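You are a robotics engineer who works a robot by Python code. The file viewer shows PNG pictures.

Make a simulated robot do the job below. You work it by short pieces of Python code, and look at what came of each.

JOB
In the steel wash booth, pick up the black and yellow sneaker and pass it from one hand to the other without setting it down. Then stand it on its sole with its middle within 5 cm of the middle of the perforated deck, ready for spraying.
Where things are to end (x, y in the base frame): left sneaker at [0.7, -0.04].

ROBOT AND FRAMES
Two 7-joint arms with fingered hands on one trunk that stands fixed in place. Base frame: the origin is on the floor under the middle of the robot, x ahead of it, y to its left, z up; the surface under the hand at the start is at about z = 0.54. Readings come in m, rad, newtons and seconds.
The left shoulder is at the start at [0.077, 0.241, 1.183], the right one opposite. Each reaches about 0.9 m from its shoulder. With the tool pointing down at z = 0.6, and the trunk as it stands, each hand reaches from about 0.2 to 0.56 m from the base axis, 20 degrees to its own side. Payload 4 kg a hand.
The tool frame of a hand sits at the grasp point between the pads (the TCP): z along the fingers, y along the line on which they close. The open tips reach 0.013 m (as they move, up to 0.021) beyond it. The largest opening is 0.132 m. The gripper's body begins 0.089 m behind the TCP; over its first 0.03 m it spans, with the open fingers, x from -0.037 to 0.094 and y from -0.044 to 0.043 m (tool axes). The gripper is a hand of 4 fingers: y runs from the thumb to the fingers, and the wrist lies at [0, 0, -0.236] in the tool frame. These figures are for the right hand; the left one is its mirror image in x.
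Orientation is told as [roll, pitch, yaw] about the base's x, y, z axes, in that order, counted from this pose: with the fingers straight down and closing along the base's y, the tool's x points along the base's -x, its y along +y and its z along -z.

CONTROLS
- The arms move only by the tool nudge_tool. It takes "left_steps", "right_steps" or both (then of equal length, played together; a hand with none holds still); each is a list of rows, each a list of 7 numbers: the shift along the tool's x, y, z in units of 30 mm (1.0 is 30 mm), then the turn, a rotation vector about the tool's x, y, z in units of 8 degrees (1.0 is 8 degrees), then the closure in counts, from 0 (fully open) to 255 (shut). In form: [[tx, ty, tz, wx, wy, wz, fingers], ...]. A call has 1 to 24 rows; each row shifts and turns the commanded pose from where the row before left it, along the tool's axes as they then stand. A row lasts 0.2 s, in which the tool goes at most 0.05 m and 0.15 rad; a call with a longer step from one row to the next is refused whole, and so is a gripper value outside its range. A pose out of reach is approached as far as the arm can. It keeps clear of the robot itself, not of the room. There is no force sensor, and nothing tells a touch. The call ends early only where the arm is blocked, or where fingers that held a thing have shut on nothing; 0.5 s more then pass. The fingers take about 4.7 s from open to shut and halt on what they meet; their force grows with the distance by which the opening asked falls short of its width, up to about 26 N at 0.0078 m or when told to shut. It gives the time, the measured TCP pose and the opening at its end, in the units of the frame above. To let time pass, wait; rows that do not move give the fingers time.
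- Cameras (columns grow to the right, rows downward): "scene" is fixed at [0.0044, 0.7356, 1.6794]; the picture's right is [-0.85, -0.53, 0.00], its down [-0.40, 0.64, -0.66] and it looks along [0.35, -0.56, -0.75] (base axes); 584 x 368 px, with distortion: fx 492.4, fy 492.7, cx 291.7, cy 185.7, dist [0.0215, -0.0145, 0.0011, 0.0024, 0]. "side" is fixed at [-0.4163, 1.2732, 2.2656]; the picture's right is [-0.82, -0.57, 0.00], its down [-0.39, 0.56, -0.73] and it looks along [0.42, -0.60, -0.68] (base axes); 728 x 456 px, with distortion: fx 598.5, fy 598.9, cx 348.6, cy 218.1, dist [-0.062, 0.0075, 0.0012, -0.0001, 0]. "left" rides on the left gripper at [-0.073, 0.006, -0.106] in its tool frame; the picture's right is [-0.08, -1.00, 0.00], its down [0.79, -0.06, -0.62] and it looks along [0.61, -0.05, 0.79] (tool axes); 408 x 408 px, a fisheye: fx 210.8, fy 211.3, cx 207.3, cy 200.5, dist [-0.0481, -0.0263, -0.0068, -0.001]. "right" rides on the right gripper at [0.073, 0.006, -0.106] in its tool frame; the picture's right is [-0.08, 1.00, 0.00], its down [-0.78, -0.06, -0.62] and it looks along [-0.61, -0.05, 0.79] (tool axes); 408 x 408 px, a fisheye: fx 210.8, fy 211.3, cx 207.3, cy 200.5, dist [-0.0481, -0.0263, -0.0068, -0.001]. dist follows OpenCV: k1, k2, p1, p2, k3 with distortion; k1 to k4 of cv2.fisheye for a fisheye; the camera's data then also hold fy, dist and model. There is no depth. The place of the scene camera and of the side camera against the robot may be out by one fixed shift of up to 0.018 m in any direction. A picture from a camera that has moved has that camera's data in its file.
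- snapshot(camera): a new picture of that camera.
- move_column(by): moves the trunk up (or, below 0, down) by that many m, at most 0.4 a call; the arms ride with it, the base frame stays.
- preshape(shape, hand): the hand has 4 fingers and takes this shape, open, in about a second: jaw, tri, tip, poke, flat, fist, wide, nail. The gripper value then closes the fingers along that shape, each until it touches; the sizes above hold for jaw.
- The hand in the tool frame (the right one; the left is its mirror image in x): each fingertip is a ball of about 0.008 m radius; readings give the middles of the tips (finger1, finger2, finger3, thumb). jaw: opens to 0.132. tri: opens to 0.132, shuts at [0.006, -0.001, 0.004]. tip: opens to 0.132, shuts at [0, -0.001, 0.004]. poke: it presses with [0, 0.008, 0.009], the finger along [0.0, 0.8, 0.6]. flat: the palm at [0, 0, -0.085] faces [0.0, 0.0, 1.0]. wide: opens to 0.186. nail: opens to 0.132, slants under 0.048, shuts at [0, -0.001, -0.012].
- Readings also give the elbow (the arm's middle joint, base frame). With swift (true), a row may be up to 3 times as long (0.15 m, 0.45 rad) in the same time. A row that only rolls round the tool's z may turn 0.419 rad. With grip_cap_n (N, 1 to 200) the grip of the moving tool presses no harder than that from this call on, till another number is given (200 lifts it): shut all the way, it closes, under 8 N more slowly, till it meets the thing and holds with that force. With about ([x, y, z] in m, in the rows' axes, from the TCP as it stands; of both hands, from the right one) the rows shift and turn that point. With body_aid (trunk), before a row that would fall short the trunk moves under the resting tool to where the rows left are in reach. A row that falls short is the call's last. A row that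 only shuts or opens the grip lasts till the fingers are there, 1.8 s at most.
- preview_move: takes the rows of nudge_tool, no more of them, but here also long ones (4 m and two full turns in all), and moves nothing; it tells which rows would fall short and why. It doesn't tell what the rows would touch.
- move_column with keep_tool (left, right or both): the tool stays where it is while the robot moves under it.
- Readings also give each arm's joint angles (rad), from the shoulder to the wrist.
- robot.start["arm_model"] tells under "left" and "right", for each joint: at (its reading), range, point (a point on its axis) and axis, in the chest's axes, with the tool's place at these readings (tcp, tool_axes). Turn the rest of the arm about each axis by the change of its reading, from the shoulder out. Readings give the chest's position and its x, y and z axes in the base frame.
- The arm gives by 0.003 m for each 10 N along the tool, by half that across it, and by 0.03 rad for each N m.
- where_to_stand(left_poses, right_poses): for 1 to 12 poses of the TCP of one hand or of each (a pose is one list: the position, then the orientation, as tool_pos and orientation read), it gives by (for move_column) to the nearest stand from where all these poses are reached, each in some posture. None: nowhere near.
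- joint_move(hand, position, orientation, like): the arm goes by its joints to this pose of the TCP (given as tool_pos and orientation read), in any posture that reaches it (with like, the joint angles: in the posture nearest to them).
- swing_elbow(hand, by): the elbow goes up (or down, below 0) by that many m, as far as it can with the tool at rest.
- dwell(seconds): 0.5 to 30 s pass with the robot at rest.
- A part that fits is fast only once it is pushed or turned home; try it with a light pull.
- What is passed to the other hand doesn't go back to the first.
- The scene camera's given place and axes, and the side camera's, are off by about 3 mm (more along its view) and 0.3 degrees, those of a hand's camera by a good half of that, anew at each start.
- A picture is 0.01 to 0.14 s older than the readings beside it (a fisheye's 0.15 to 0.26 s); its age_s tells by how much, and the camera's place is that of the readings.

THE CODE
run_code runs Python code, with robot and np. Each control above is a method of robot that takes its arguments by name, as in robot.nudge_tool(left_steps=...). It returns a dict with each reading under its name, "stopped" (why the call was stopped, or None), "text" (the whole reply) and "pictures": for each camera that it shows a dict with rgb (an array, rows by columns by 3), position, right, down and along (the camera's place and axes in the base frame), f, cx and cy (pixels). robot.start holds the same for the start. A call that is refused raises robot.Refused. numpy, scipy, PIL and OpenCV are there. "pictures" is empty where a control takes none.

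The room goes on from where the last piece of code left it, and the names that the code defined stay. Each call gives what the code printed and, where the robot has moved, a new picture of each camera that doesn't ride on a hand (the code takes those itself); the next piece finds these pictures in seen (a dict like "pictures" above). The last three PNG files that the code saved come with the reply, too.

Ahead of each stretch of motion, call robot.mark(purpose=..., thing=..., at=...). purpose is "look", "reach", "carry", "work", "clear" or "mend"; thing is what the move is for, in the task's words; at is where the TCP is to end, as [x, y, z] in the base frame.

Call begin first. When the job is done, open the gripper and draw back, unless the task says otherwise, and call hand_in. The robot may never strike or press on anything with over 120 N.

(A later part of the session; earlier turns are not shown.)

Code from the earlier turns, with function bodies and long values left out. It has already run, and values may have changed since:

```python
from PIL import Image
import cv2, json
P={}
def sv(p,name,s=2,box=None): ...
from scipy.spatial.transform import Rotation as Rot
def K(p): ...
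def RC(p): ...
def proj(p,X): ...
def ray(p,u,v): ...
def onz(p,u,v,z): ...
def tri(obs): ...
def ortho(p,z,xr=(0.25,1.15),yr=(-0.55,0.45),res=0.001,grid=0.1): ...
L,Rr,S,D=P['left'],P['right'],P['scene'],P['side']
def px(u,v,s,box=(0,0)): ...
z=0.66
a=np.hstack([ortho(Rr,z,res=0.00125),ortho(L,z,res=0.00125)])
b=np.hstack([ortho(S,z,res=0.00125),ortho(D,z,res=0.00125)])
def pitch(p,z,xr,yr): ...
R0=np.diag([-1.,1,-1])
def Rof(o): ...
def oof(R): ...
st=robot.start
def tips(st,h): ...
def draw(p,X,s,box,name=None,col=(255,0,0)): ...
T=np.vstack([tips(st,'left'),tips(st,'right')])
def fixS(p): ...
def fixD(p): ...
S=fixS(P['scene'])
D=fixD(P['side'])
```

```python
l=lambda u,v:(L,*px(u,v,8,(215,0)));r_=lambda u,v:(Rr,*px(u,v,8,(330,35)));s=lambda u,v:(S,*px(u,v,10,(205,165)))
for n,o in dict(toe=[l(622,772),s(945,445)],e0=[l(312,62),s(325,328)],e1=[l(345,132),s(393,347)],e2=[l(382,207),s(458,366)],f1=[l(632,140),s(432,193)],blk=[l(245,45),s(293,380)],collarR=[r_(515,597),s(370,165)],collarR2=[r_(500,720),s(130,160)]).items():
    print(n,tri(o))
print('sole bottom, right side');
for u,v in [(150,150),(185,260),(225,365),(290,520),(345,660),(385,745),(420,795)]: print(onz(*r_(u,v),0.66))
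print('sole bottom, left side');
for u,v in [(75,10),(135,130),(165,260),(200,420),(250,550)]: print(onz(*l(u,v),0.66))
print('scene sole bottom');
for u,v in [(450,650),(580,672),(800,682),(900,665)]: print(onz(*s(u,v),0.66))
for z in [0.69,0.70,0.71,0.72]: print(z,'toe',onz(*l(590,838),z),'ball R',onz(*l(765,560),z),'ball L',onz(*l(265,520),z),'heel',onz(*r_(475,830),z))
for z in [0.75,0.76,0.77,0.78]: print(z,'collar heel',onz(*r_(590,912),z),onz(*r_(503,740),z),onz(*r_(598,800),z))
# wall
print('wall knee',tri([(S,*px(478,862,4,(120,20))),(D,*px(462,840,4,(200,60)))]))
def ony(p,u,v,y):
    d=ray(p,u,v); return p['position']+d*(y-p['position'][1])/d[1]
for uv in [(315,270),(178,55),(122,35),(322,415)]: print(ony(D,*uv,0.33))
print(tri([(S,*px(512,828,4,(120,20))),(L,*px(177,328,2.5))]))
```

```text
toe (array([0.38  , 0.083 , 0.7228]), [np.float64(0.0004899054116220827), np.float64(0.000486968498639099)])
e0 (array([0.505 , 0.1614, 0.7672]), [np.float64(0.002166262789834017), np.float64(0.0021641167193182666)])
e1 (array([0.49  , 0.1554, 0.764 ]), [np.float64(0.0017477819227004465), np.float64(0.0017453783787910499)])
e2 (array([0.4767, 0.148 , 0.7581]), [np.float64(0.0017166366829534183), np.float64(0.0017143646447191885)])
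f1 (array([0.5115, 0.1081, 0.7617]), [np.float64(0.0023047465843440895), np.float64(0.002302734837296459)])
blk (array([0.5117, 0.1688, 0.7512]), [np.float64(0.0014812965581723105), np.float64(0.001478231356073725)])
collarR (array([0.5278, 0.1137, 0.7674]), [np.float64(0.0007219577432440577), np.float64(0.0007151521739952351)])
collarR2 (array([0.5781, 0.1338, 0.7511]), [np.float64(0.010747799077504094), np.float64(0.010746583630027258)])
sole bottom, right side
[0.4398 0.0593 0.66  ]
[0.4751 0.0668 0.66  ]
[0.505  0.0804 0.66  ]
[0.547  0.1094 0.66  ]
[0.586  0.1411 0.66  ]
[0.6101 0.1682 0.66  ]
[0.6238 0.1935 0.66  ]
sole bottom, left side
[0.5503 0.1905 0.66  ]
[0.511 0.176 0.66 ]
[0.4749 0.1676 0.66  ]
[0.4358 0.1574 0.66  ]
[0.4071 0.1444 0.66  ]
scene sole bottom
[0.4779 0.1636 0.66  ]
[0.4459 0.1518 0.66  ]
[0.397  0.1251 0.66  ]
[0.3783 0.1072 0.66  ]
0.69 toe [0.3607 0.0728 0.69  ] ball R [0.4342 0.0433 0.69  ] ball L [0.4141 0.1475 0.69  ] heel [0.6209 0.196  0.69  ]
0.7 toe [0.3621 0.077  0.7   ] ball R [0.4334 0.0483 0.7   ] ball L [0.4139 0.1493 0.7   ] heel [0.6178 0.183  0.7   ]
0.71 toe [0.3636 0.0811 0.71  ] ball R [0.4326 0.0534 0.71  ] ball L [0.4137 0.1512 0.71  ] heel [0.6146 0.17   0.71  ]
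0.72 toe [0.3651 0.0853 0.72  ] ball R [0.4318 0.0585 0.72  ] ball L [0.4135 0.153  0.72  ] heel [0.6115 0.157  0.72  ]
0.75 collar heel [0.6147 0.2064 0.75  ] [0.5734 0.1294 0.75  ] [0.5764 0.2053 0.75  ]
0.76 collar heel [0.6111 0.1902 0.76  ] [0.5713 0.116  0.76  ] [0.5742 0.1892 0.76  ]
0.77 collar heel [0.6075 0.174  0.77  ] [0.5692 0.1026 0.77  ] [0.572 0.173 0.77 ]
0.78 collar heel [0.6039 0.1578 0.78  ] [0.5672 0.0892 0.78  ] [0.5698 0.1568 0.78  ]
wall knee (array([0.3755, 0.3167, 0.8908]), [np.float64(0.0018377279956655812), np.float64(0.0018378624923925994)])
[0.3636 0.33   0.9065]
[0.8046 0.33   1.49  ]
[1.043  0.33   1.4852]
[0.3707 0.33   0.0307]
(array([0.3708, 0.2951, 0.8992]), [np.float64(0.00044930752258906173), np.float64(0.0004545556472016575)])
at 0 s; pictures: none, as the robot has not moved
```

```python
from scipy.spatial.transform import Slerp
def Rz(d): return Rot.from_euler('z',d,degrees=True).as_matrix()
def Ry(d): return Rot.from_euler('y',d,degrees=True).as_matrix()
def Rx(d): return Rot.from_euler('x',d,degrees=True).as_matrix()
def pose(st,h): return np.array(st[h+'_tool_pos'],float),Rof(st[h+'_orientation'])
def rows(p0,poses,g):
    out=[];p,R=p0
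    gs=g if hasattr(g,'__len__') else [g]*len(poses)
    for (q,Q),gg in zip(poses,gs):
        out.append([*map(float,R.T@(q-p)/0.03),*map(float,np.degrees(Rot.from_matrix(R.T@Q).as_rotvec())/8),float(gg)]);p,R=q,Q
    return out
def ease(n):
    t=np.arange(1,n+1)/n; return 0.5-0.5*np.cos(np.pi*t)
def path(a,b,n,ctrl=(),u=None,rot=lambda s:s):
    sl=Slerp([0,1],Rot.from_matrix([a[1],b[1]]));out=[]
    for s_ in (ease(n) if u is None else u):
        pts=[a[0],*map(np.array,ctrl),b[0]]
        while len(pts)>1: pts=[(1-s_)*x+s_*y for x,y in zip(pts[:-1],pts[1:])]
        out.append((pts[0],sl(min(1,max(0,rot(s_)))).as_matrix()))
    return out
def comp(A,B): return A[0]+A[1]@B[0],A[1]@B[1]
def inv(A): return -A[1].T@A[0],A[1].T
def back(A,d): return A[0]-A[1][:,2]*d,A[1]
shoe0=(np.array([0.4935,0.129,0.66]),Rz(22.4))
gL=(np.array([0.048,0,0.052]),Ry(10)@R0); gR=(np.array([-0.036,0,0.028]),Ry(-15)@R0)
print(gL[1][:,2],gR[1][:,2])
shoeH=(np.array([0.56,0.0,0.77]),Rz(50)); shoeE=(np.array([0.70,-0.04,0.66]),Rz(10))
L0=pose(st,'left');R00=pose(st,'right')
Ls=[back(comp(shoe0,gL),0.11),comp(shoe0,gL),comp((shoe0[0]+[0,0,0.06],shoe0[1]),gL),comp(shoeH,gL),comp(shoeH,gL),back(comp(shoeH,gL),0.11),(np.array([0.47,0.17,0.95]),Rz(30)@R0),(np.array([0.47,0.17,0.95]),Rz(30)@R0),(np.array([0.47,0.17,0.95]),Rz(30)@R0)]
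Rs=[R00,R00,R00,back(comp(shoeH,gR),0.12),comp(shoeH,gR),comp(shoeH,gR),comp(shoeH,gR),comp(shoeE,gR),back(comp(shoeE,gR),0.13)]
pv=robot.preview_move(left_steps=rows(L0,Ls,0),right_steps=rows(R00,Rs,0));print(pv['text']);print(pv.keys())
# finger joints in tool frame
def toolpt(p,Tp,u,v,x):
    o=Tp[1].T@(p['position']-Tp[0]);d=Tp[1].T@ray(p,u,v);return o+d*(x-o[0])/d[0]
for uv,x in [((765,720),.034),((845,463),.033),((815,382),.032),((785,365),.023),((237,590),.011),((243,497),.01),((262,472),0)]: print(toolpt(Rr,R00,*px(*uv,2.5),x))
```

```text
[-0.1736  0.     -0.9848] [ 0.2588  0.     -0.9659]
every row is in reach
left fingertips at the last pose, as now bent (base frame): [[0.452, 0.245, 0.944], [0.432, 0.234, 0.944], [0.412, 0.222, 0.944], [0.507, 0.104, 0.946]]
right fingertips at the last pose, as now bent (base frame): [[0.598, 0.016, 0.803], [0.62, 0.02, 0.809], [0.642, 0.024, 0.815], [0.645, -0.127, 0.81]]
dict_keys(['stopped', 'text', 'every row is in reach', 'left fingertips at the last pose, as now bent (base frame)', 'right fingertips at the last pose, as now bent (base frame)', 'pictures'])
[ 0.034   0.0215 -0.0885]
[ 0.033   0.0499 -0.0503]
[ 0.032   0.0605 -0.0203]
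[0.023  0.0685 0.0082]
[ 0.011  -0.0553 -0.0483]
[ 0.01   -0.0687 -0.0167]
[ 0.     -0.0787  0.0094]
at 0 s; pictures: scene, side
```

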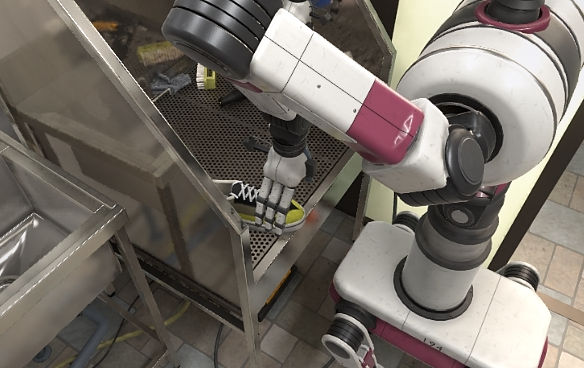

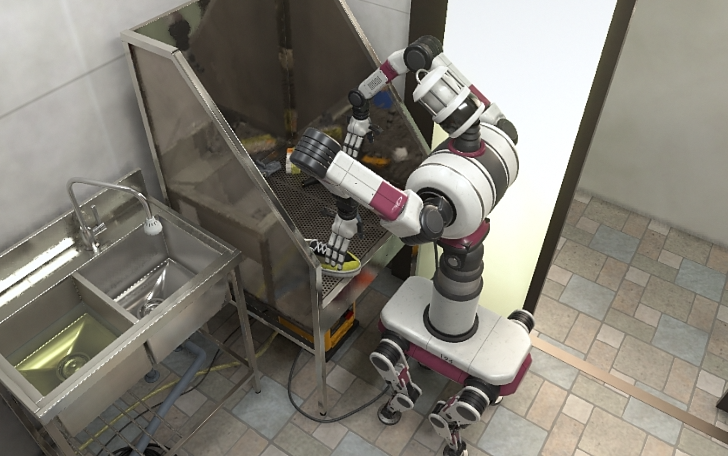

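```python
gL=(np.array([0.048,0,0.056]),Ry(10)@R0)
G=comp(shoe0,gL);pre=back(G,0.115)
robot.mark(purpose='reach',thing='black and yellow sneaker',at=G[0].tolist())
pp=path(L0,pre,12,ctrl=[(0.37,0.15,0.905),(0.56,0.155,0.89)])
st=robot.nudge_tool(left_steps=rows(L0,pp,0));print(st['text'])
L1=robot.snapshot(camera='left')['pictures']['left'];sv(L1,'a.png',2.5)
def shoeortho(p,T,h,ar=(-0.18,0.18),br=(-0.1,0.1),res=0.0004):
    As=np.arange(ar[1],ar[0],-res);Bs=np.arange(br[1],br[0],-res);A,B=np.meshgrid(As,Bs,indexing='ij')
    X=T[0]+np.stack([A.ravel(),B.ravel(),np.full(A.size,h)],1)@T[1].T
    uv=proj(p,X).reshape(*A.shape,2).astype(np.float32);im=cv2.remap(p['rgb'],uv[...,0],uv[...,1],cv2.INTER_CUBIC).copy();ov=im.copy()
    for a in np.arange(-0.15,0.151,0.05):
        r=int(round((ar[1]-a)/res));cv2.line(ov,(0,r),(im.shape[1],r),(0,255,255),1);cv2.putText(ov,'%.2f'%a,(2,r-2),0,0.45,(255,0,0),1)
    for b in [-0.05,0,0.05]:
        c=int(round((br[1]-b)/res));cv2.line(ov,(c,0),(c,im.shape[0]),(0,255,255),1)
    return cv2.addWeighted(im,0.4,ov,0.6,0)
sv(np.hstack([shoeortho(L1,shoe0,h) for h in (0.035,0.085,0.105)]),'b.png',1)
```

```text
time: 2.8
left_tool_pos: [0.5561, 0.1556, 0.8298]
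left_orientation: [0.003, 0.176, 0.392]
left_width: 0.1318
left_shape: jaw
left_fingertips: [[-0.0228, 0.0745, 0.005], [-0.0007, 0.074, 0.0064], [0.0231, 0.074, 0.0045], [0.0002, -0.0757, 0.0041]]
left_joint angles: [1.953, 0.342, 0.71, 1.443, 2.224, 0.962, -0.478]
left_elbow: [0.4012, 0.338, 1.2525]
right_tool_pos: [0.5895, -0.242, 0.9175]
right_orientation: [0.001, 0.001, 0.001]
right_width: 0.132
right_shape: jaw
right_fingertips: [[0.0229, 0.0741, 0.0051], [-0.0009, 0.0743, 0.0047], [-0.0228, 0.0736, 0.0057], [-0.0003, -0.0742, 0.0037]]
right_joint angles: [2.36, 0.012, 0.009, 1.557, -0.023, -0.7, -1.557]
right_elbow: [0.3617, -0.2455, 1.3786]
left joints allow a turn about the tool's z of: [2.618, -3.84]
trunk travel left (down, up): [-0.197, 0.154]
chest position: [0.0573, 0.0004, 1.185]
chest axes: [[0.9946, 0.0, -0.1036], [0.0, 1.0, 0.0], [0.1036, 0.0, 0.9946]]
at 3 s; pictures: scene, side, a.png, b.png
```

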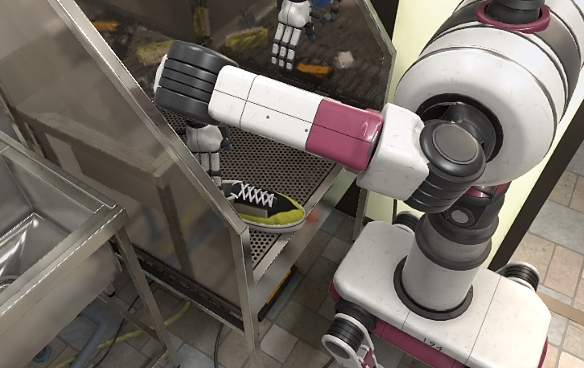

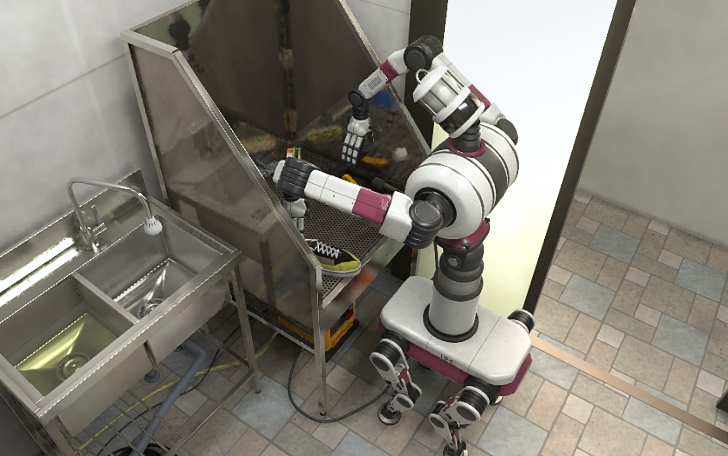

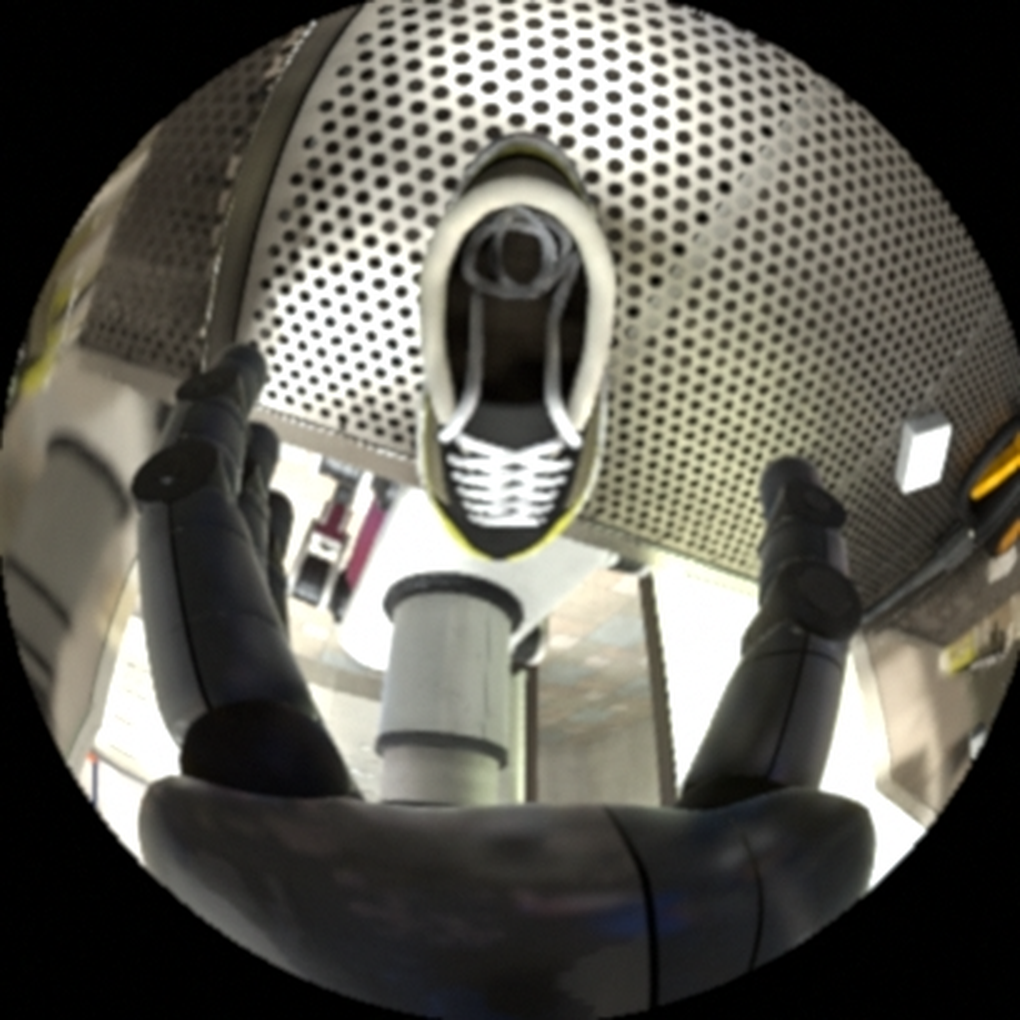

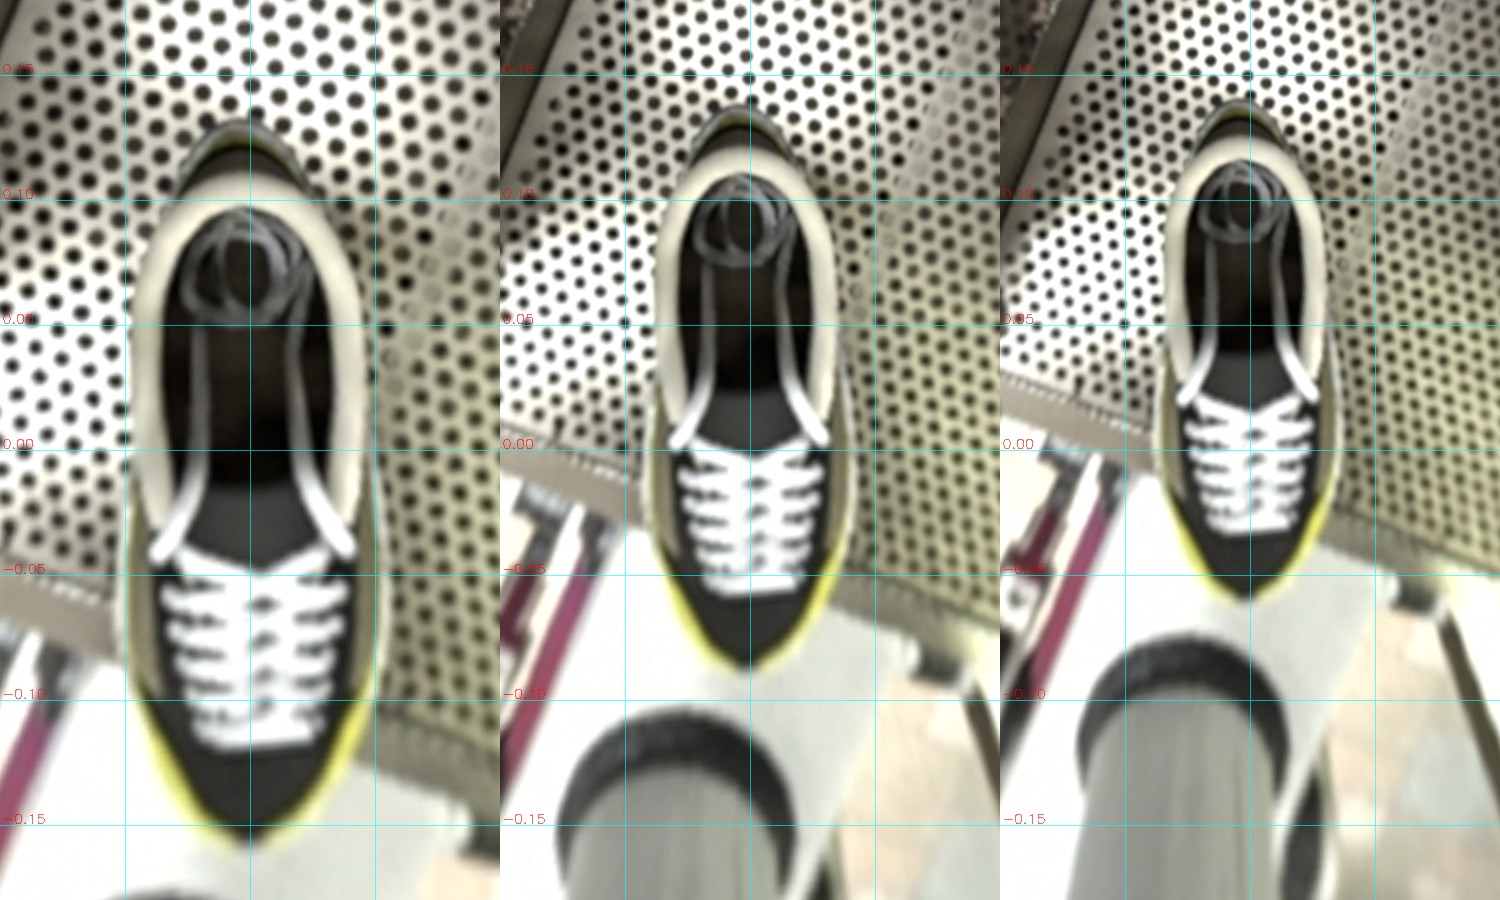

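```python
AM=robot.start['arm_model']
def fk(h,q,st):
    m=AM[h];T=(np.zeros(3),np.eye(3));pts=[];axs=[]
    C=(np.array(st['chest position']),np.array(st['chest axes']).T)
    for i in range(7):
        p=np.array(m['point'][i]);a=np.array(m['axis'][i]);a/=np.linalg.norm(a)
        W=comp(C,T);pts.append(W[0]+W[1]@p);axs.append(W[1]@a)
        R=Rot.from_rotvec(a*(q[i]-m['at'][i])).as_matrix();T=comp(T,(p-R@p,R))
    return comp(comp(C,T),(np.array(m['tcp']),np.array(m['tool_axes']).T)),np.array(pts),np.array(axs)
def jac(T,pts,axs): return np.vstack([np.cross(axs,T[0]-pts).T,axs.T])
def ik(h,q,G,st,null=0):
    q=np.array(q,float)
    for it in range(80):
        T,pts,axs=fk(h,q,st);J=jac(T,pts,axs)
        e=np.r_[G[0]-T[0],Rot.from_matrix(G[1]@T[1].T).as_rotvec()]
        q+=0.2*np.linalg.pinv(J)@e
        if null and it<30:
            n=np.linalg.svd(J)[2][-1];dz=np.cross(axs[:3],pts[3]-pts[:3])[:,2]@n[:3];q+=np.sign(dz)*n*null/30
    return q
T,pts,axs=fk('left',st['left_joint angles'],st);print(T[0],pts,axs[3])
# wall's sloping edge (inner and outer corner lines)
S1=fixS(seen['scene']);D1=fixD(seen['side'])
for uv in [(492,792),(365,637),(130,325),(5,165)]: print('inner',ony(S,*px(*uv,4,(120,20)),0.293))
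for uv in [(478,862),(215,545),(5,268)]: print('outer',ony(S,*px(*uv,4,(120,20)),0.317))
w0=np.array([0.372,0.293,0.90]);w1=np.array([0.81,0.293,1.485])
def dwall(X):
    d=(w1-w0)/np.linalg.norm(w1-w0);n=np.array([-d[2],0,d[0]]);h=max(0,(X-w0)@n);dy=max(0,0.293-X[1],X[1]-0.32);return np.hypot(h,dy)
for nl in [0,0.3,0.6,0.9]:
    q=ik('left',st['left_joint angles'],G,st,nl);T,pts,axs=fk('left',q,st)
    print(nl,q,pts[3],pts[4],pts[5],[round(dwall(pts[3]*(1-s_)+pts[5]*s_),3) for s_ in np.linspace(0,1,9)])
im=draw(S1,fk('left',st['left_joint angles'],st)[1],4,(120,10,400,260),'a.png');im=draw(D1,fk('left',st['left_joint angles'],st)[1],5,(230,110,420,290),'b.png')
R1=robot.snapshot(camera='right')['pictures']['right'];sv(R1,'c.png',2)
```

```text
[0.5567 0.1561 0.8292] [[0.0772 0.1706 1.1829]
 [0.0772 0.2416 1.1829]
 [0.1705 0.2761 1.2096]
 [0.4008 0.338  1.2515]
 [0.4804 0.2931 1.1979]
 [0.5947 0.1711 1.0621]
 [0.5857 0.1676 1.0078]] [-0.0654  0.7145 -0.6966]
inner [0.3832 0.293  0.9171]
inner [0.4494 0.293  0.9902]
inner [0.5563 0.293  1.1294]
inner [0.6081 0.293  1.192 ]
outer [0.3766 0.317  0.8926]
outer [0.5085 0.317  1.0403]
outer [0.5961 0.317  1.1593]
0 [ 1.7285  0.2682  0.6648  1.3339  2.16    0.7986 -0.4678] [0.4139 0.3144 1.1772] [0.4842 0.2742 1.1088] [0.5759 0.163  0.9488] [np.float64(0.133), np.float64(0.099), np.float64(0.068), np.float64(0.048), np.float64(0.054), np.float64(0.073), np.float64(0.092), np.float64(0.111), np.float64(0.13)]
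0.3 [ 1.7856  0.1852  0.5169  1.3339  2.3615  0.7155 -0.5676] [0.4181 0.29   1.1944] [0.4874 0.2554 1.1221] [0.5759 0.163  0.9488] [np.float64(0.14), np.float64(0.107), np.float64(0.079), np.float64(0.063), np.float64(0.067), np.float64(0.082), np.float64(0.098), np.float64(0.114), np.float64(0.13)]
0.6 [ 1.8261  0.1027  0.3871  1.334   2.5748  0.6537 -0.6899] [0.4201 0.2653 1.2068] [0.4889 0.2365 1.1316] [0.5759 0.163  0.9488] [np.float64(0.148), np.float64(0.118), np.float64(0.092), np.float64(0.078), np.float64(0.079), np.float64(0.092), np.float64(0.104), np.float64(0.117), np.float64(0.13)]
0.9 [ 1.8534  0.0229  0.2713  1.334   2.7949  0.6135 -0.8278] [0.4202 0.2412 1.2152] [0.489  0.218  1.1381] [0.5759 0.163  0.9488] [np.float64(0.159), np.float64(0.13), np.float64(0.107), np.float64(0.092), np.float64(0.091), np.float64(0.101), np.float64(0.11), np.float64(0.12), np.float64(0.13)]
at 3 s; pictures: a.png, b.png, c.png
```

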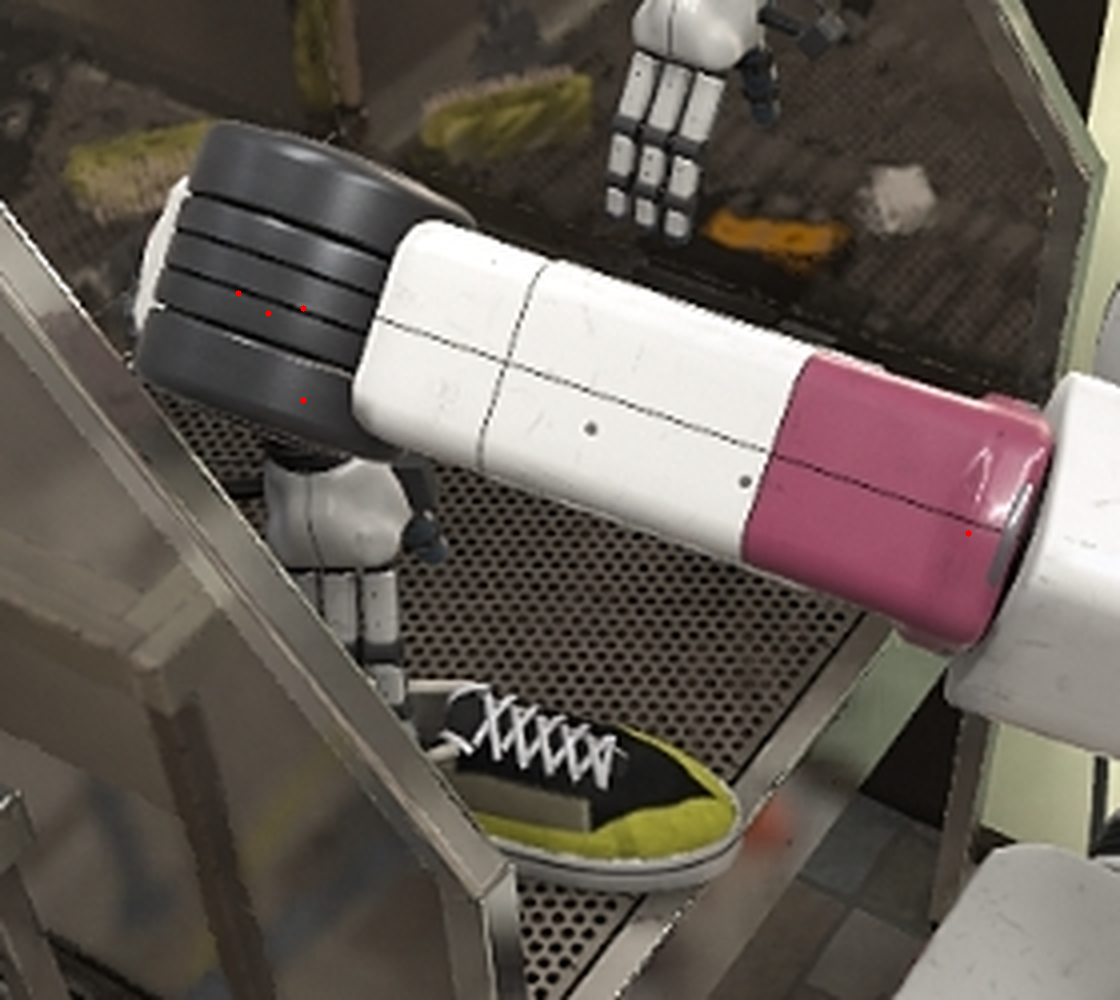

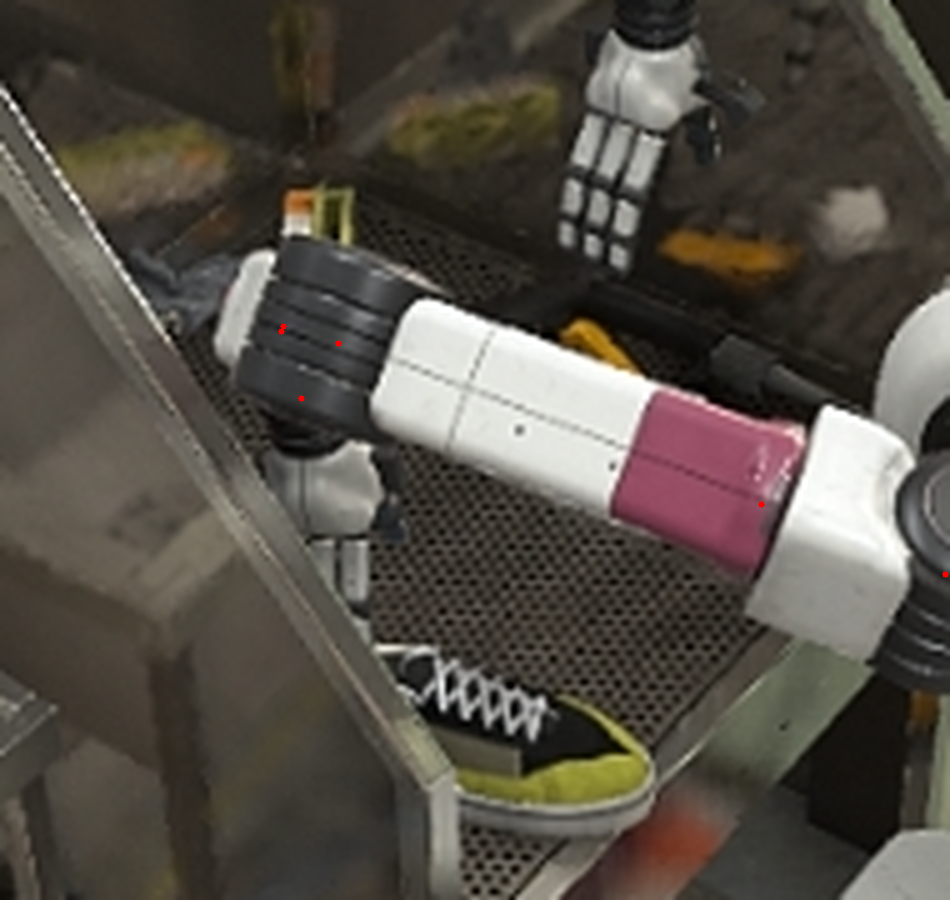

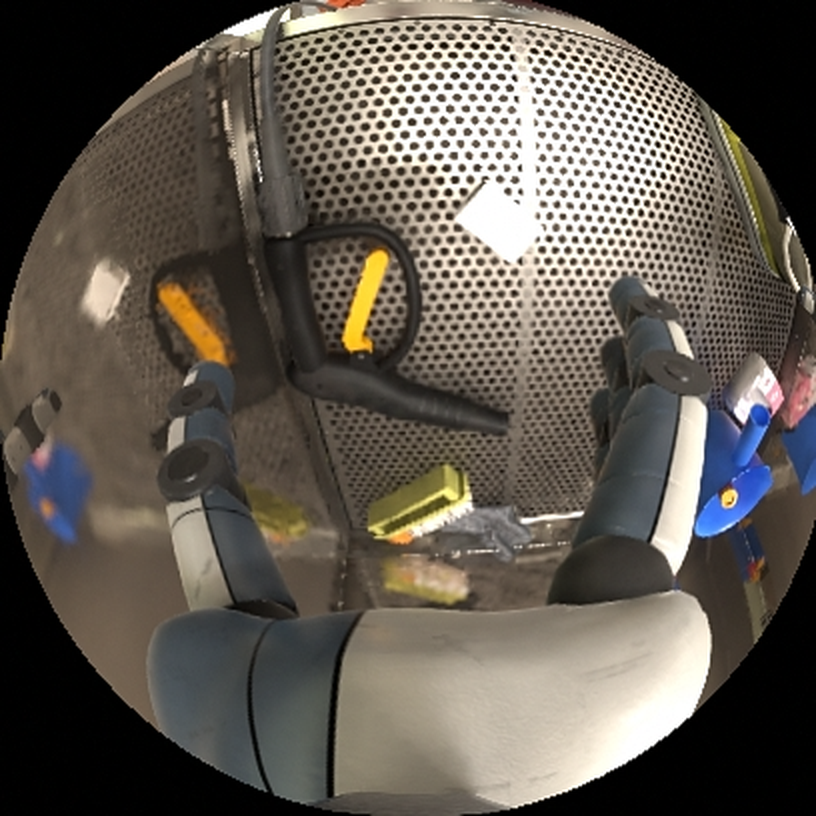

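```python
for nl in [0,0.3,0.6,0.7,0.8,0.9,1.0]:
    q1=ik('left',st['left_joint angles'],pre,st,nl);_,p1,_=fk('left',q1,st)
    q=ik('left',q1,G,st);T,pts,axs=fk('left',q,st)
    print(nl,q1[4].round(2),p1[3],'->',q[4].round(2),pts[3],[float(round(dwall(pts[4]*(1-s_)+pts[5]*s_),3)) for s_ in np.linspace(-0.2,1,7)])
```

```text
0 2.22 [0.4008 0.3381 1.2513] -> 2.16 [0.4139 0.3144 1.1772] [0.069, 0.04, 0.041, 0.063, 0.086, 0.108, 0.13]
0.3 2.41 [0.4023 0.3121 1.2728] -> 2.36 [0.4182 0.2898 1.1945] [0.078, 0.056, 0.056, 0.075, 0.093, 0.112, 0.13]
0.6 2.61 [0.4022 0.2844 1.2889] -> 2.58 [0.4201 0.2648 1.207 ] [0.092, 0.073, 0.072, 0.086, 0.101, 0.115, 0.13]
0.7 2.68 [0.4019 0.2751 1.2931] -> 2.65 [0.4203 0.2566 1.2102] [0.097, 0.079, 0.077, 0.09, 0.103, 0.117, 0.13]
0.8 2.75 [0.4015 0.2657 1.2967] -> 2.73 [0.4204 0.2485 1.213 ] [0.102, 0.084, 0.082, 0.094, 0.106, 0.118, 0.13]
0.9 2.82 [0.401  0.2564 1.2999] -> 2.8 [0.4202 0.2404 1.2154] [0.107, 0.09, 0.087, 0.097, 0.108, 0.119, 0.13]
1.0 2.9 [0.4003 0.247  1.3025] -> 2.88 [0.4199 0.2325 1.2174] [0.113, 0.096, 0.092, 0.101, 0.111, 0.12, 0.13]
at 3 s; pictures: none, as the robot has not moved
```

```python
shoe0=(np.array([0.4935,0.129,0.66])+Rz(22.4)@[-0.003,0.0005,0],Rz(23.1))
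G=comp(shoe0,gL)
robot.mark(purpose='reach',thing='black and yellow sneaker',at=G[0].tolist())
st=robot.swing_elbow(hand='left',by=0.042);print(st['text'])
q=ik('left',st['left_joint angles'],G,st);T,pts,axs=fk('left',q,st)
print(q,pts[3],[float(round(dwall(pts[4]*(1-s_)+pts[5]*s_),3)) for s_ in np.linspace(-0.2,1,7)])
```

```text
time: 3.9
left_tool_pos: [0.5562, 0.1554, 0.8302]
left_orientation: [0.003, 0.174, 0.392]
left_width: 0.1318
left_shape: jaw
left_fingertips: [[-0.0228, 0.0745, 0.005], [-0.0007, 0.074, 0.0064], [0.0231, 0.074, 0.0045], [0.0002, -0.0757, 0.0041]]
left_joint angles: [2.084, 0.143, 0.394, 1.447, 2.655, 0.796, -0.726]
left_elbow: [0.4042, 0.2757, 1.2928]
right_tool_pos: [0.5895, -0.2418, 0.9176]
right_orientation: [0.001, 0.001, 0.001]
right_width: 0.132
right_shape: jaw
right_fingertips: [[0.0229, 0.0741, 0.0051], [-0.0009, 0.0743, 0.0047], [-0.0228, 0.0736, 0.0057], [-0.0003, -0.0742, 0.0037]]
right_joint angles: [2.363, 0.012, 0.009, 1.559, -0.023, -0.7, -1.557]
right_elbow: [0.3617, -0.2455, 1.3786]
trunk travel left (down, up): [-0.197, 0.154]
chest position: [0.0572, 0.0006, 1.1854]
chest axes: [[0.9945, 0.0, -0.1048], [0.0, 1.0, -0.0002], [0.1048, 0.0002, 0.9945]]
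[ 1.8392  0.0842  0.356   1.3496  2.6245  0.63   -0.7044] [0.4201 0.2601 1.2109] [0.096, 0.077, 0.075, 0.088, 0.102, 0.116, 0.13]
at 4 s; pictures: scene, side
```

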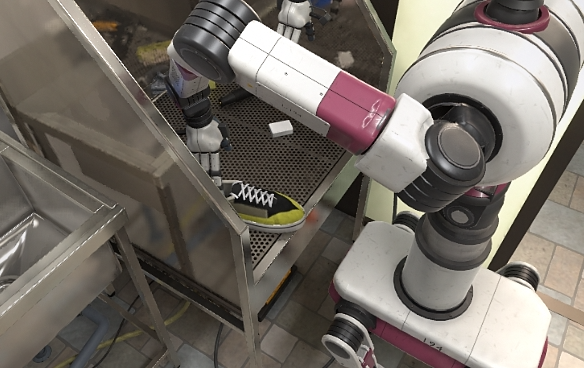

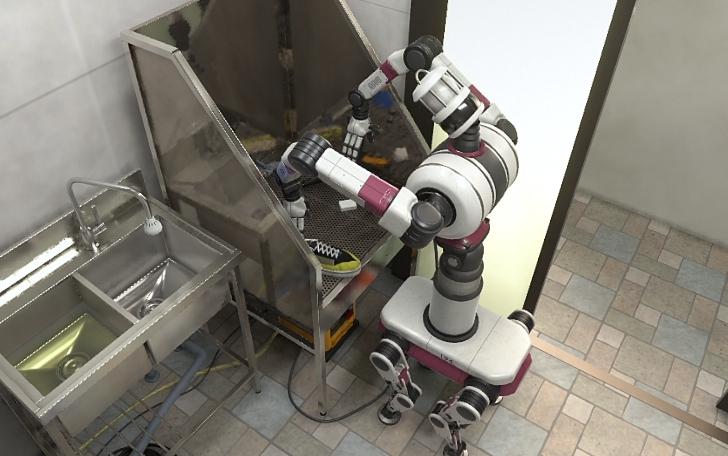

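```python
S2=fixS(seen['scene']);D2=fixD(seen['side'])
def show(st):
    for k in ['stopped','time','left_tool_pos','left_orientation','left_width','left_fingertips','left_joint angles','left_elbow','right_tool_pos','right_orientation','right_width','right_fingertips','right_joint angles','right_elbow','chest position']: print(k,st.get(k))
A=pose(st,'left')
st=robot.nudge_tool(left_steps=rows(A,path(A,G,9),0));show(st);print(G[0])
L2=robot.snapshot(camera='left')['pictures']['left'];sv(L2,'a.png',2.5)
R2=robot.snapshot(camera='right')['pictures']['right'];sv(R2,'b.png',7,(320,35,408,175))
```

```text
stopped None
time 6.1
left_tool_pos [0.5342, 0.1466, 0.7143]
left_orientation [-0.006, 0.173, 0.401]
left_width 0.1318
left_fingertips [[-0.0228, 0.0745, 0.005], [-0.0007, 0.074, 0.0064], [0.0231, 0.074, 0.0045], [0.0002, -0.0757, 0.0041]]
left_joint angles [1.792, 0.173, 0.49, 1.349, 2.391, 0.684, -0.571]
left_elbow [0.4152, 0.2836, 1.1974]
right_tool_pos [0.5895, -0.242, 0.9175]
right_orientation [0.001, 0.001, 0.001]
right_width 0.132
right_fingertips [[0.0229, 0.0741, 0.0051], [-0.0009, 0.0743, 0.0047], [-0.0228, 0.0736, 0.0057], [-0.0003, -0.0742, 0.0037]]
right_joint angles [2.358, 0.012, 0.009, 1.555, -0.023, -0.7, -1.557]
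right_elbow [0.3617, -0.2455, 1.3786]
chest position [0.0569, 0.0007, 1.1859]
[0.5347 0.1472 0.716 ]
at 6 s; pictures: scene, side, a.png, b.png
```

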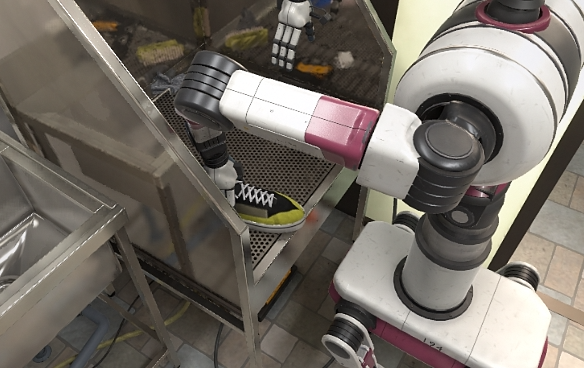

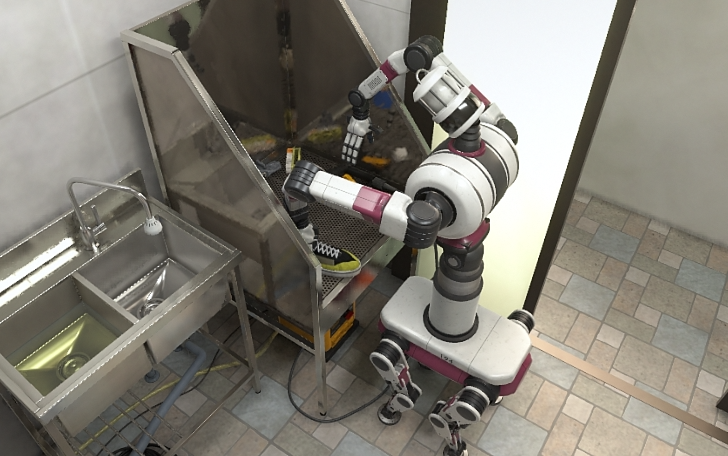

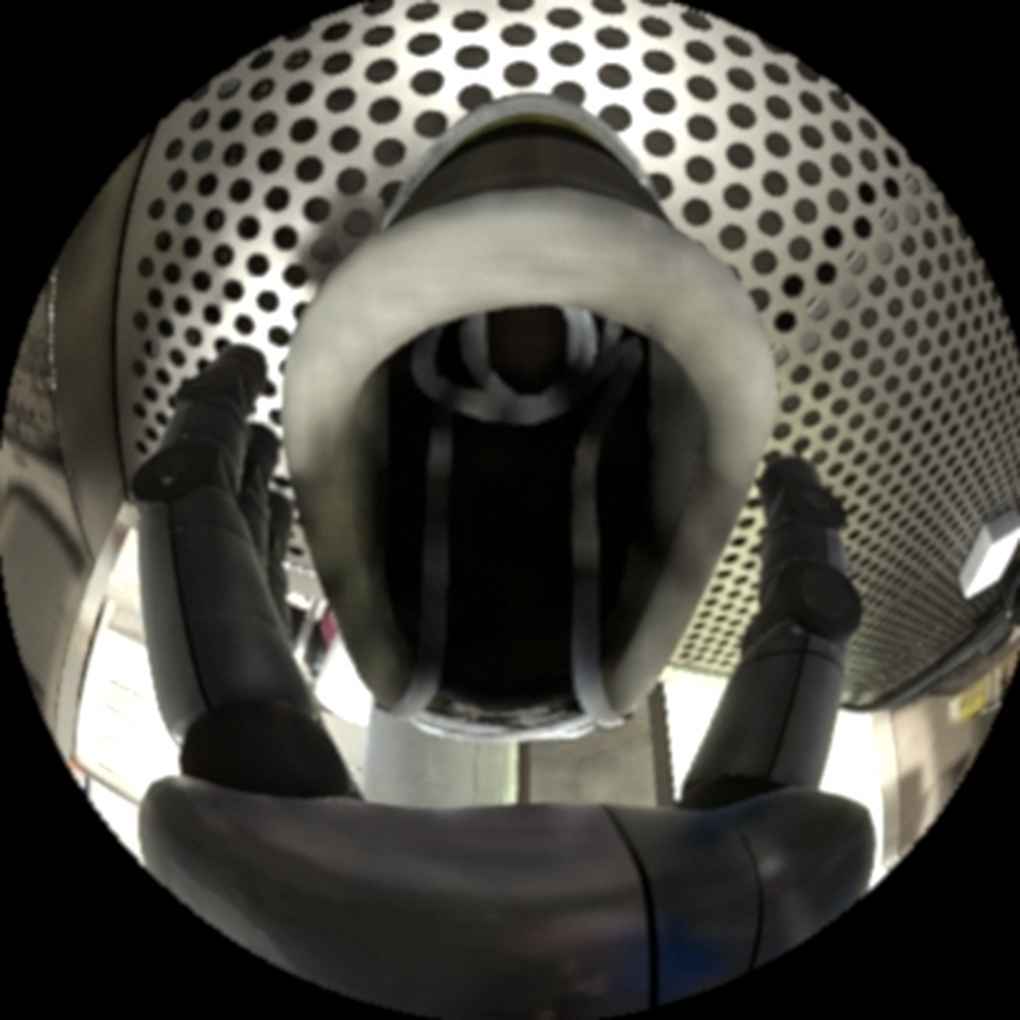

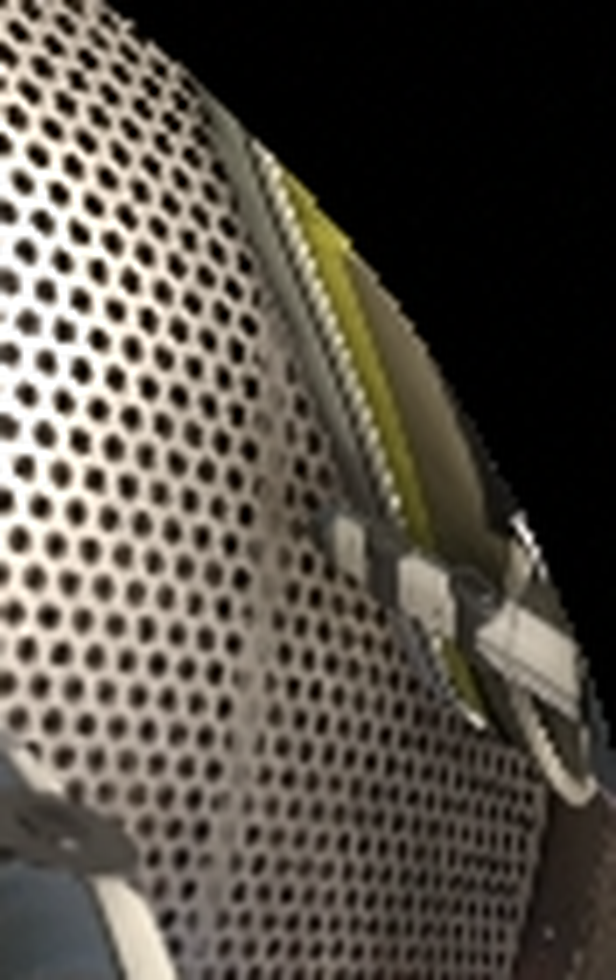

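```python
Z=lambda g:[0,0,0,0,0,0,g]
st=robot.nudge_tool(left_steps=[Z(255),Z(255)]);print(st['text'])
L3=robot.snapshot(camera='left')['pictures']['left'];sv(L3,'a.png',2.5)
R3=robot.snapshot(camera='right')['pictures']['right'];sv(R3,'b.png',7,(320,35,408,175))
```

```text
time: 9.4
left_tool_pos: [0.5345, 0.1468, 0.7147]
left_orientation: [-0.007, 0.175, 0.4]
left_width: 0.0755
left_shape: jaw
left_fingertips: [[-0.0234, 0.0436, 0.0051], [0.0002, 0.0463, 0.0054], [0.023, 0.0485, 0.0045], [-0.0004, -0.0473, 0.0034]]
left_joint angles: [1.792, 0.175, 0.49, 1.349, 2.393, 0.684, -0.571]
left_elbow: [0.4174, 0.2851, 1.1973]
right_tool_pos: [0.5895, -0.242, 0.9174]
right_orientation: [0.001, 0.001, 0.001]
right_width: 0.132
right_shape: jaw
right_fingertips: [[0.0229, 0.0741, 0.0051], [-0.0009, 0.0743, 0.0047], [-0.0228, 0.0736, 0.0057], [-0.0003, -0.0742, 0.0037]]
right_joint angles: [2.358, 0.012, 0.009, 1.555, -0.023, -0.7, -1.557]
right_elbow: [0.3617, -0.2455, 1.3786]
left joints allow a turn about the tool's z of: [2.618, -3.84]
trunk travel left (down, up): [-0.197, 0.154]
chest position: [0.0569, 0.0007, 1.1859]
chest axes: [[0.9947, 0.0, -0.1032], [0.0, 1.0, 0.0], [0.1032, 0.0, 0.9947]]
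at 9 s; pictures: scene, side, a.png, b.png
```

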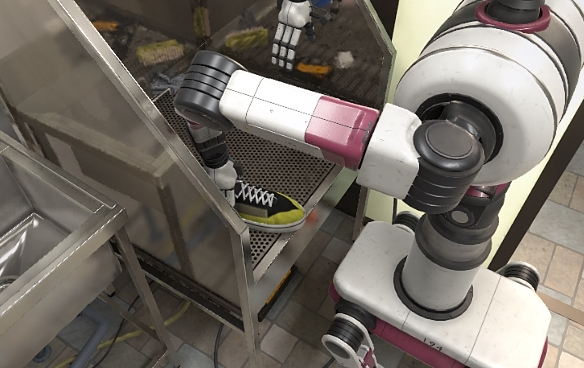

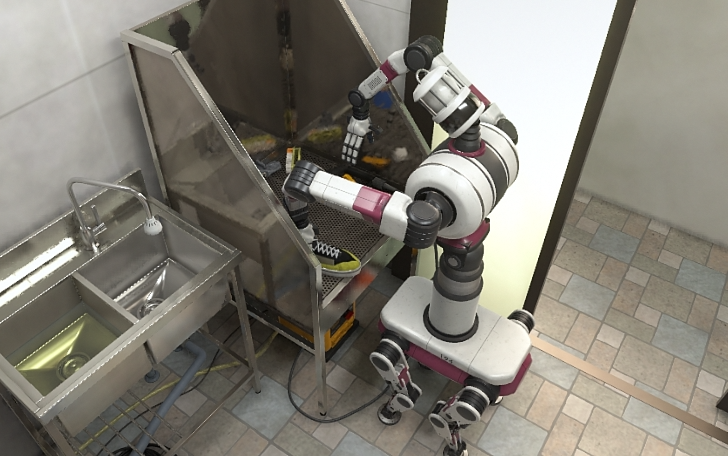

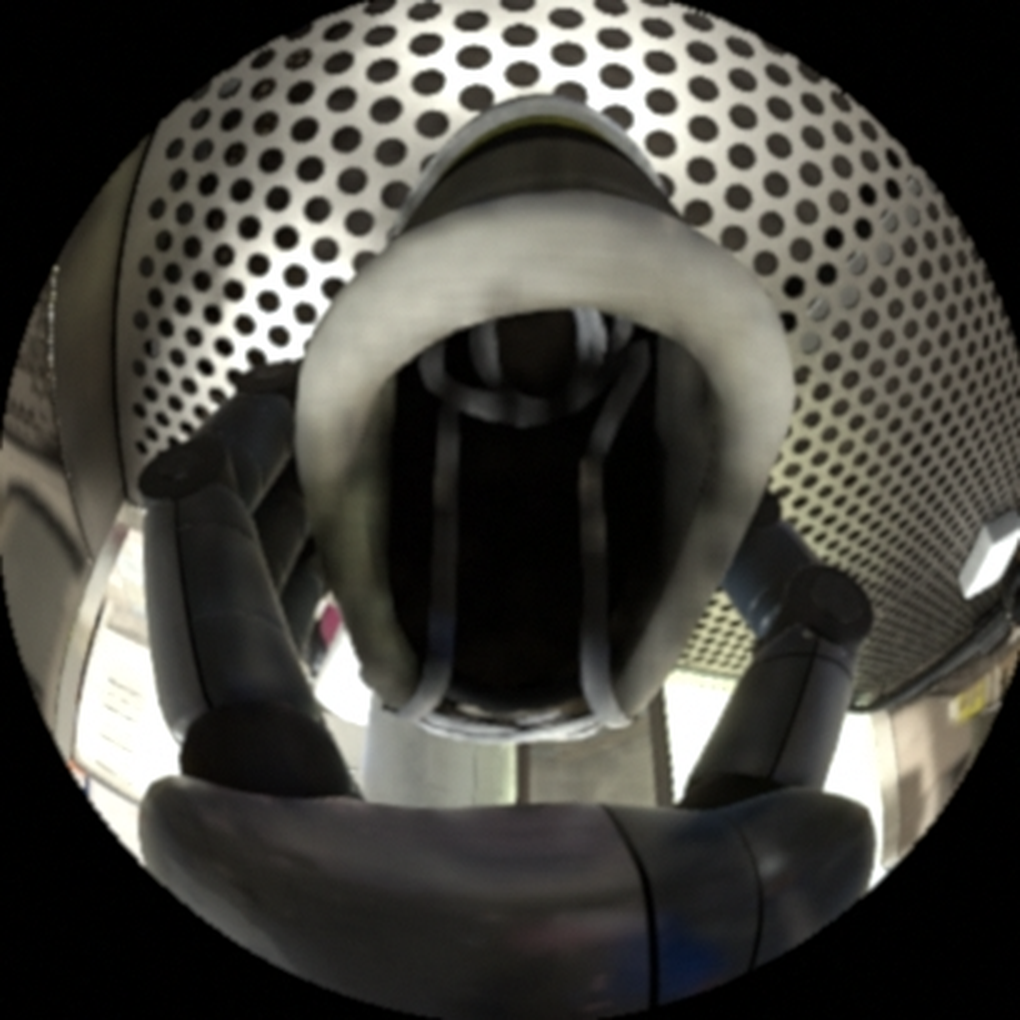

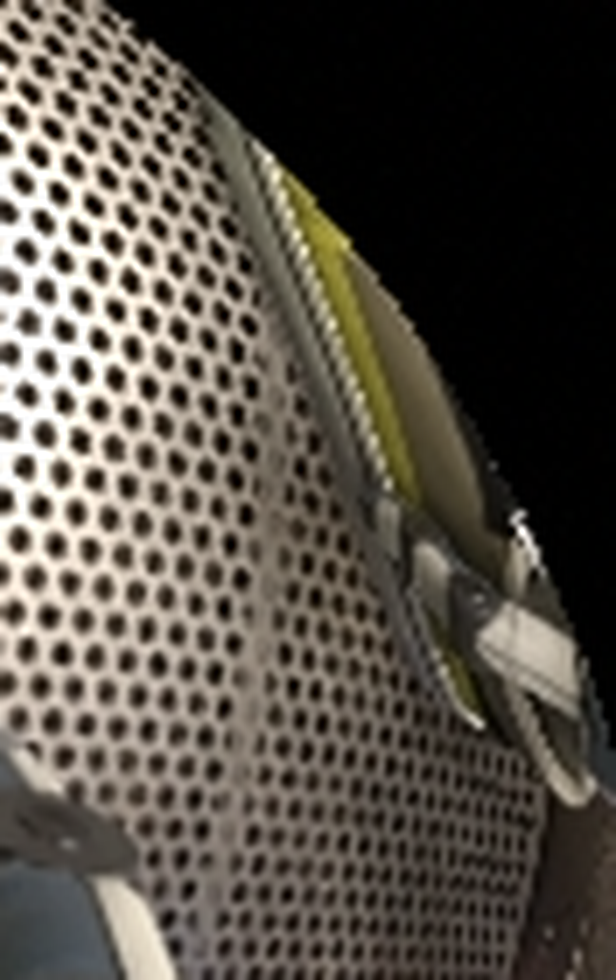

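```python
A=pose(st,'left');gLm=comp(inv(shoe0),A);print(gLm[0])
shoeH=(np.array([0.55,-0.01,0.76]),Rz(35))
GH=comp(shoeH,gLm)
robot.mark(purpose='carry',thing='black and yellow sneaker',at=GH[0].tolist())
B=(A[0]+[0,-0.004,0.045],A[1])
st=robot.nudge_tool(left_steps=rows(A,path(A,B,5,ctrl=[A[0]+[0,0,0.025]]),255));show(st)
L4=robot.snapshot(camera='left')['pictures']['left'];sv(np.hstack([L3['rgb'],L4['rgb']]),'a.png',2)
S4=fixS(robot.snapshot(camera='scene')['pictures']['scene']);sv(S4,'b.png',7,(180,130,330,250))
```

```text
[ 0.0477 -0.0002  0.0547]
stopped None
time 10.8
left_tool_pos [0.5342, 0.1421, 0.7591]
left_orientation [-0.005, 0.169, 0.399]
left_width 0.0756
left_fingertips [[-0.0234, 0.0436, 0.0051], [0.0002, 0.0463, 0.0054], [0.023, 0.0485, 0.0045], [-0.0004, -0.0473, 0.0034]]
left_joint angles [1.906, 0.18, 0.487, 1.442, 2.414, 0.705, -0.548]
left_elbow [0.4151, 0.2912, 1.2338]
right_tool_pos [0.5897, -0.2418, 0.9174]
right_orientation [0.001, 0.001, 0.001]
right_width 0.132
right_fingertips [[0.0229, 0.0741, 0.0051], [-0.0009, 0.0743, 0.0047], [-0.0228, 0.0736, 0.0057], [-0.0003, -0.0742, 0.0037]]
right_joint angles [2.354, 0.012, 0.009, 1.553, -0.023, -0.7, -1.557]
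right_elbow [0.3617, -0.2455, 1.3786]
chest position [0.0564, 0.0001, 1.1855]
at 11 s; pictures: scene, side, a.png, b.png
```

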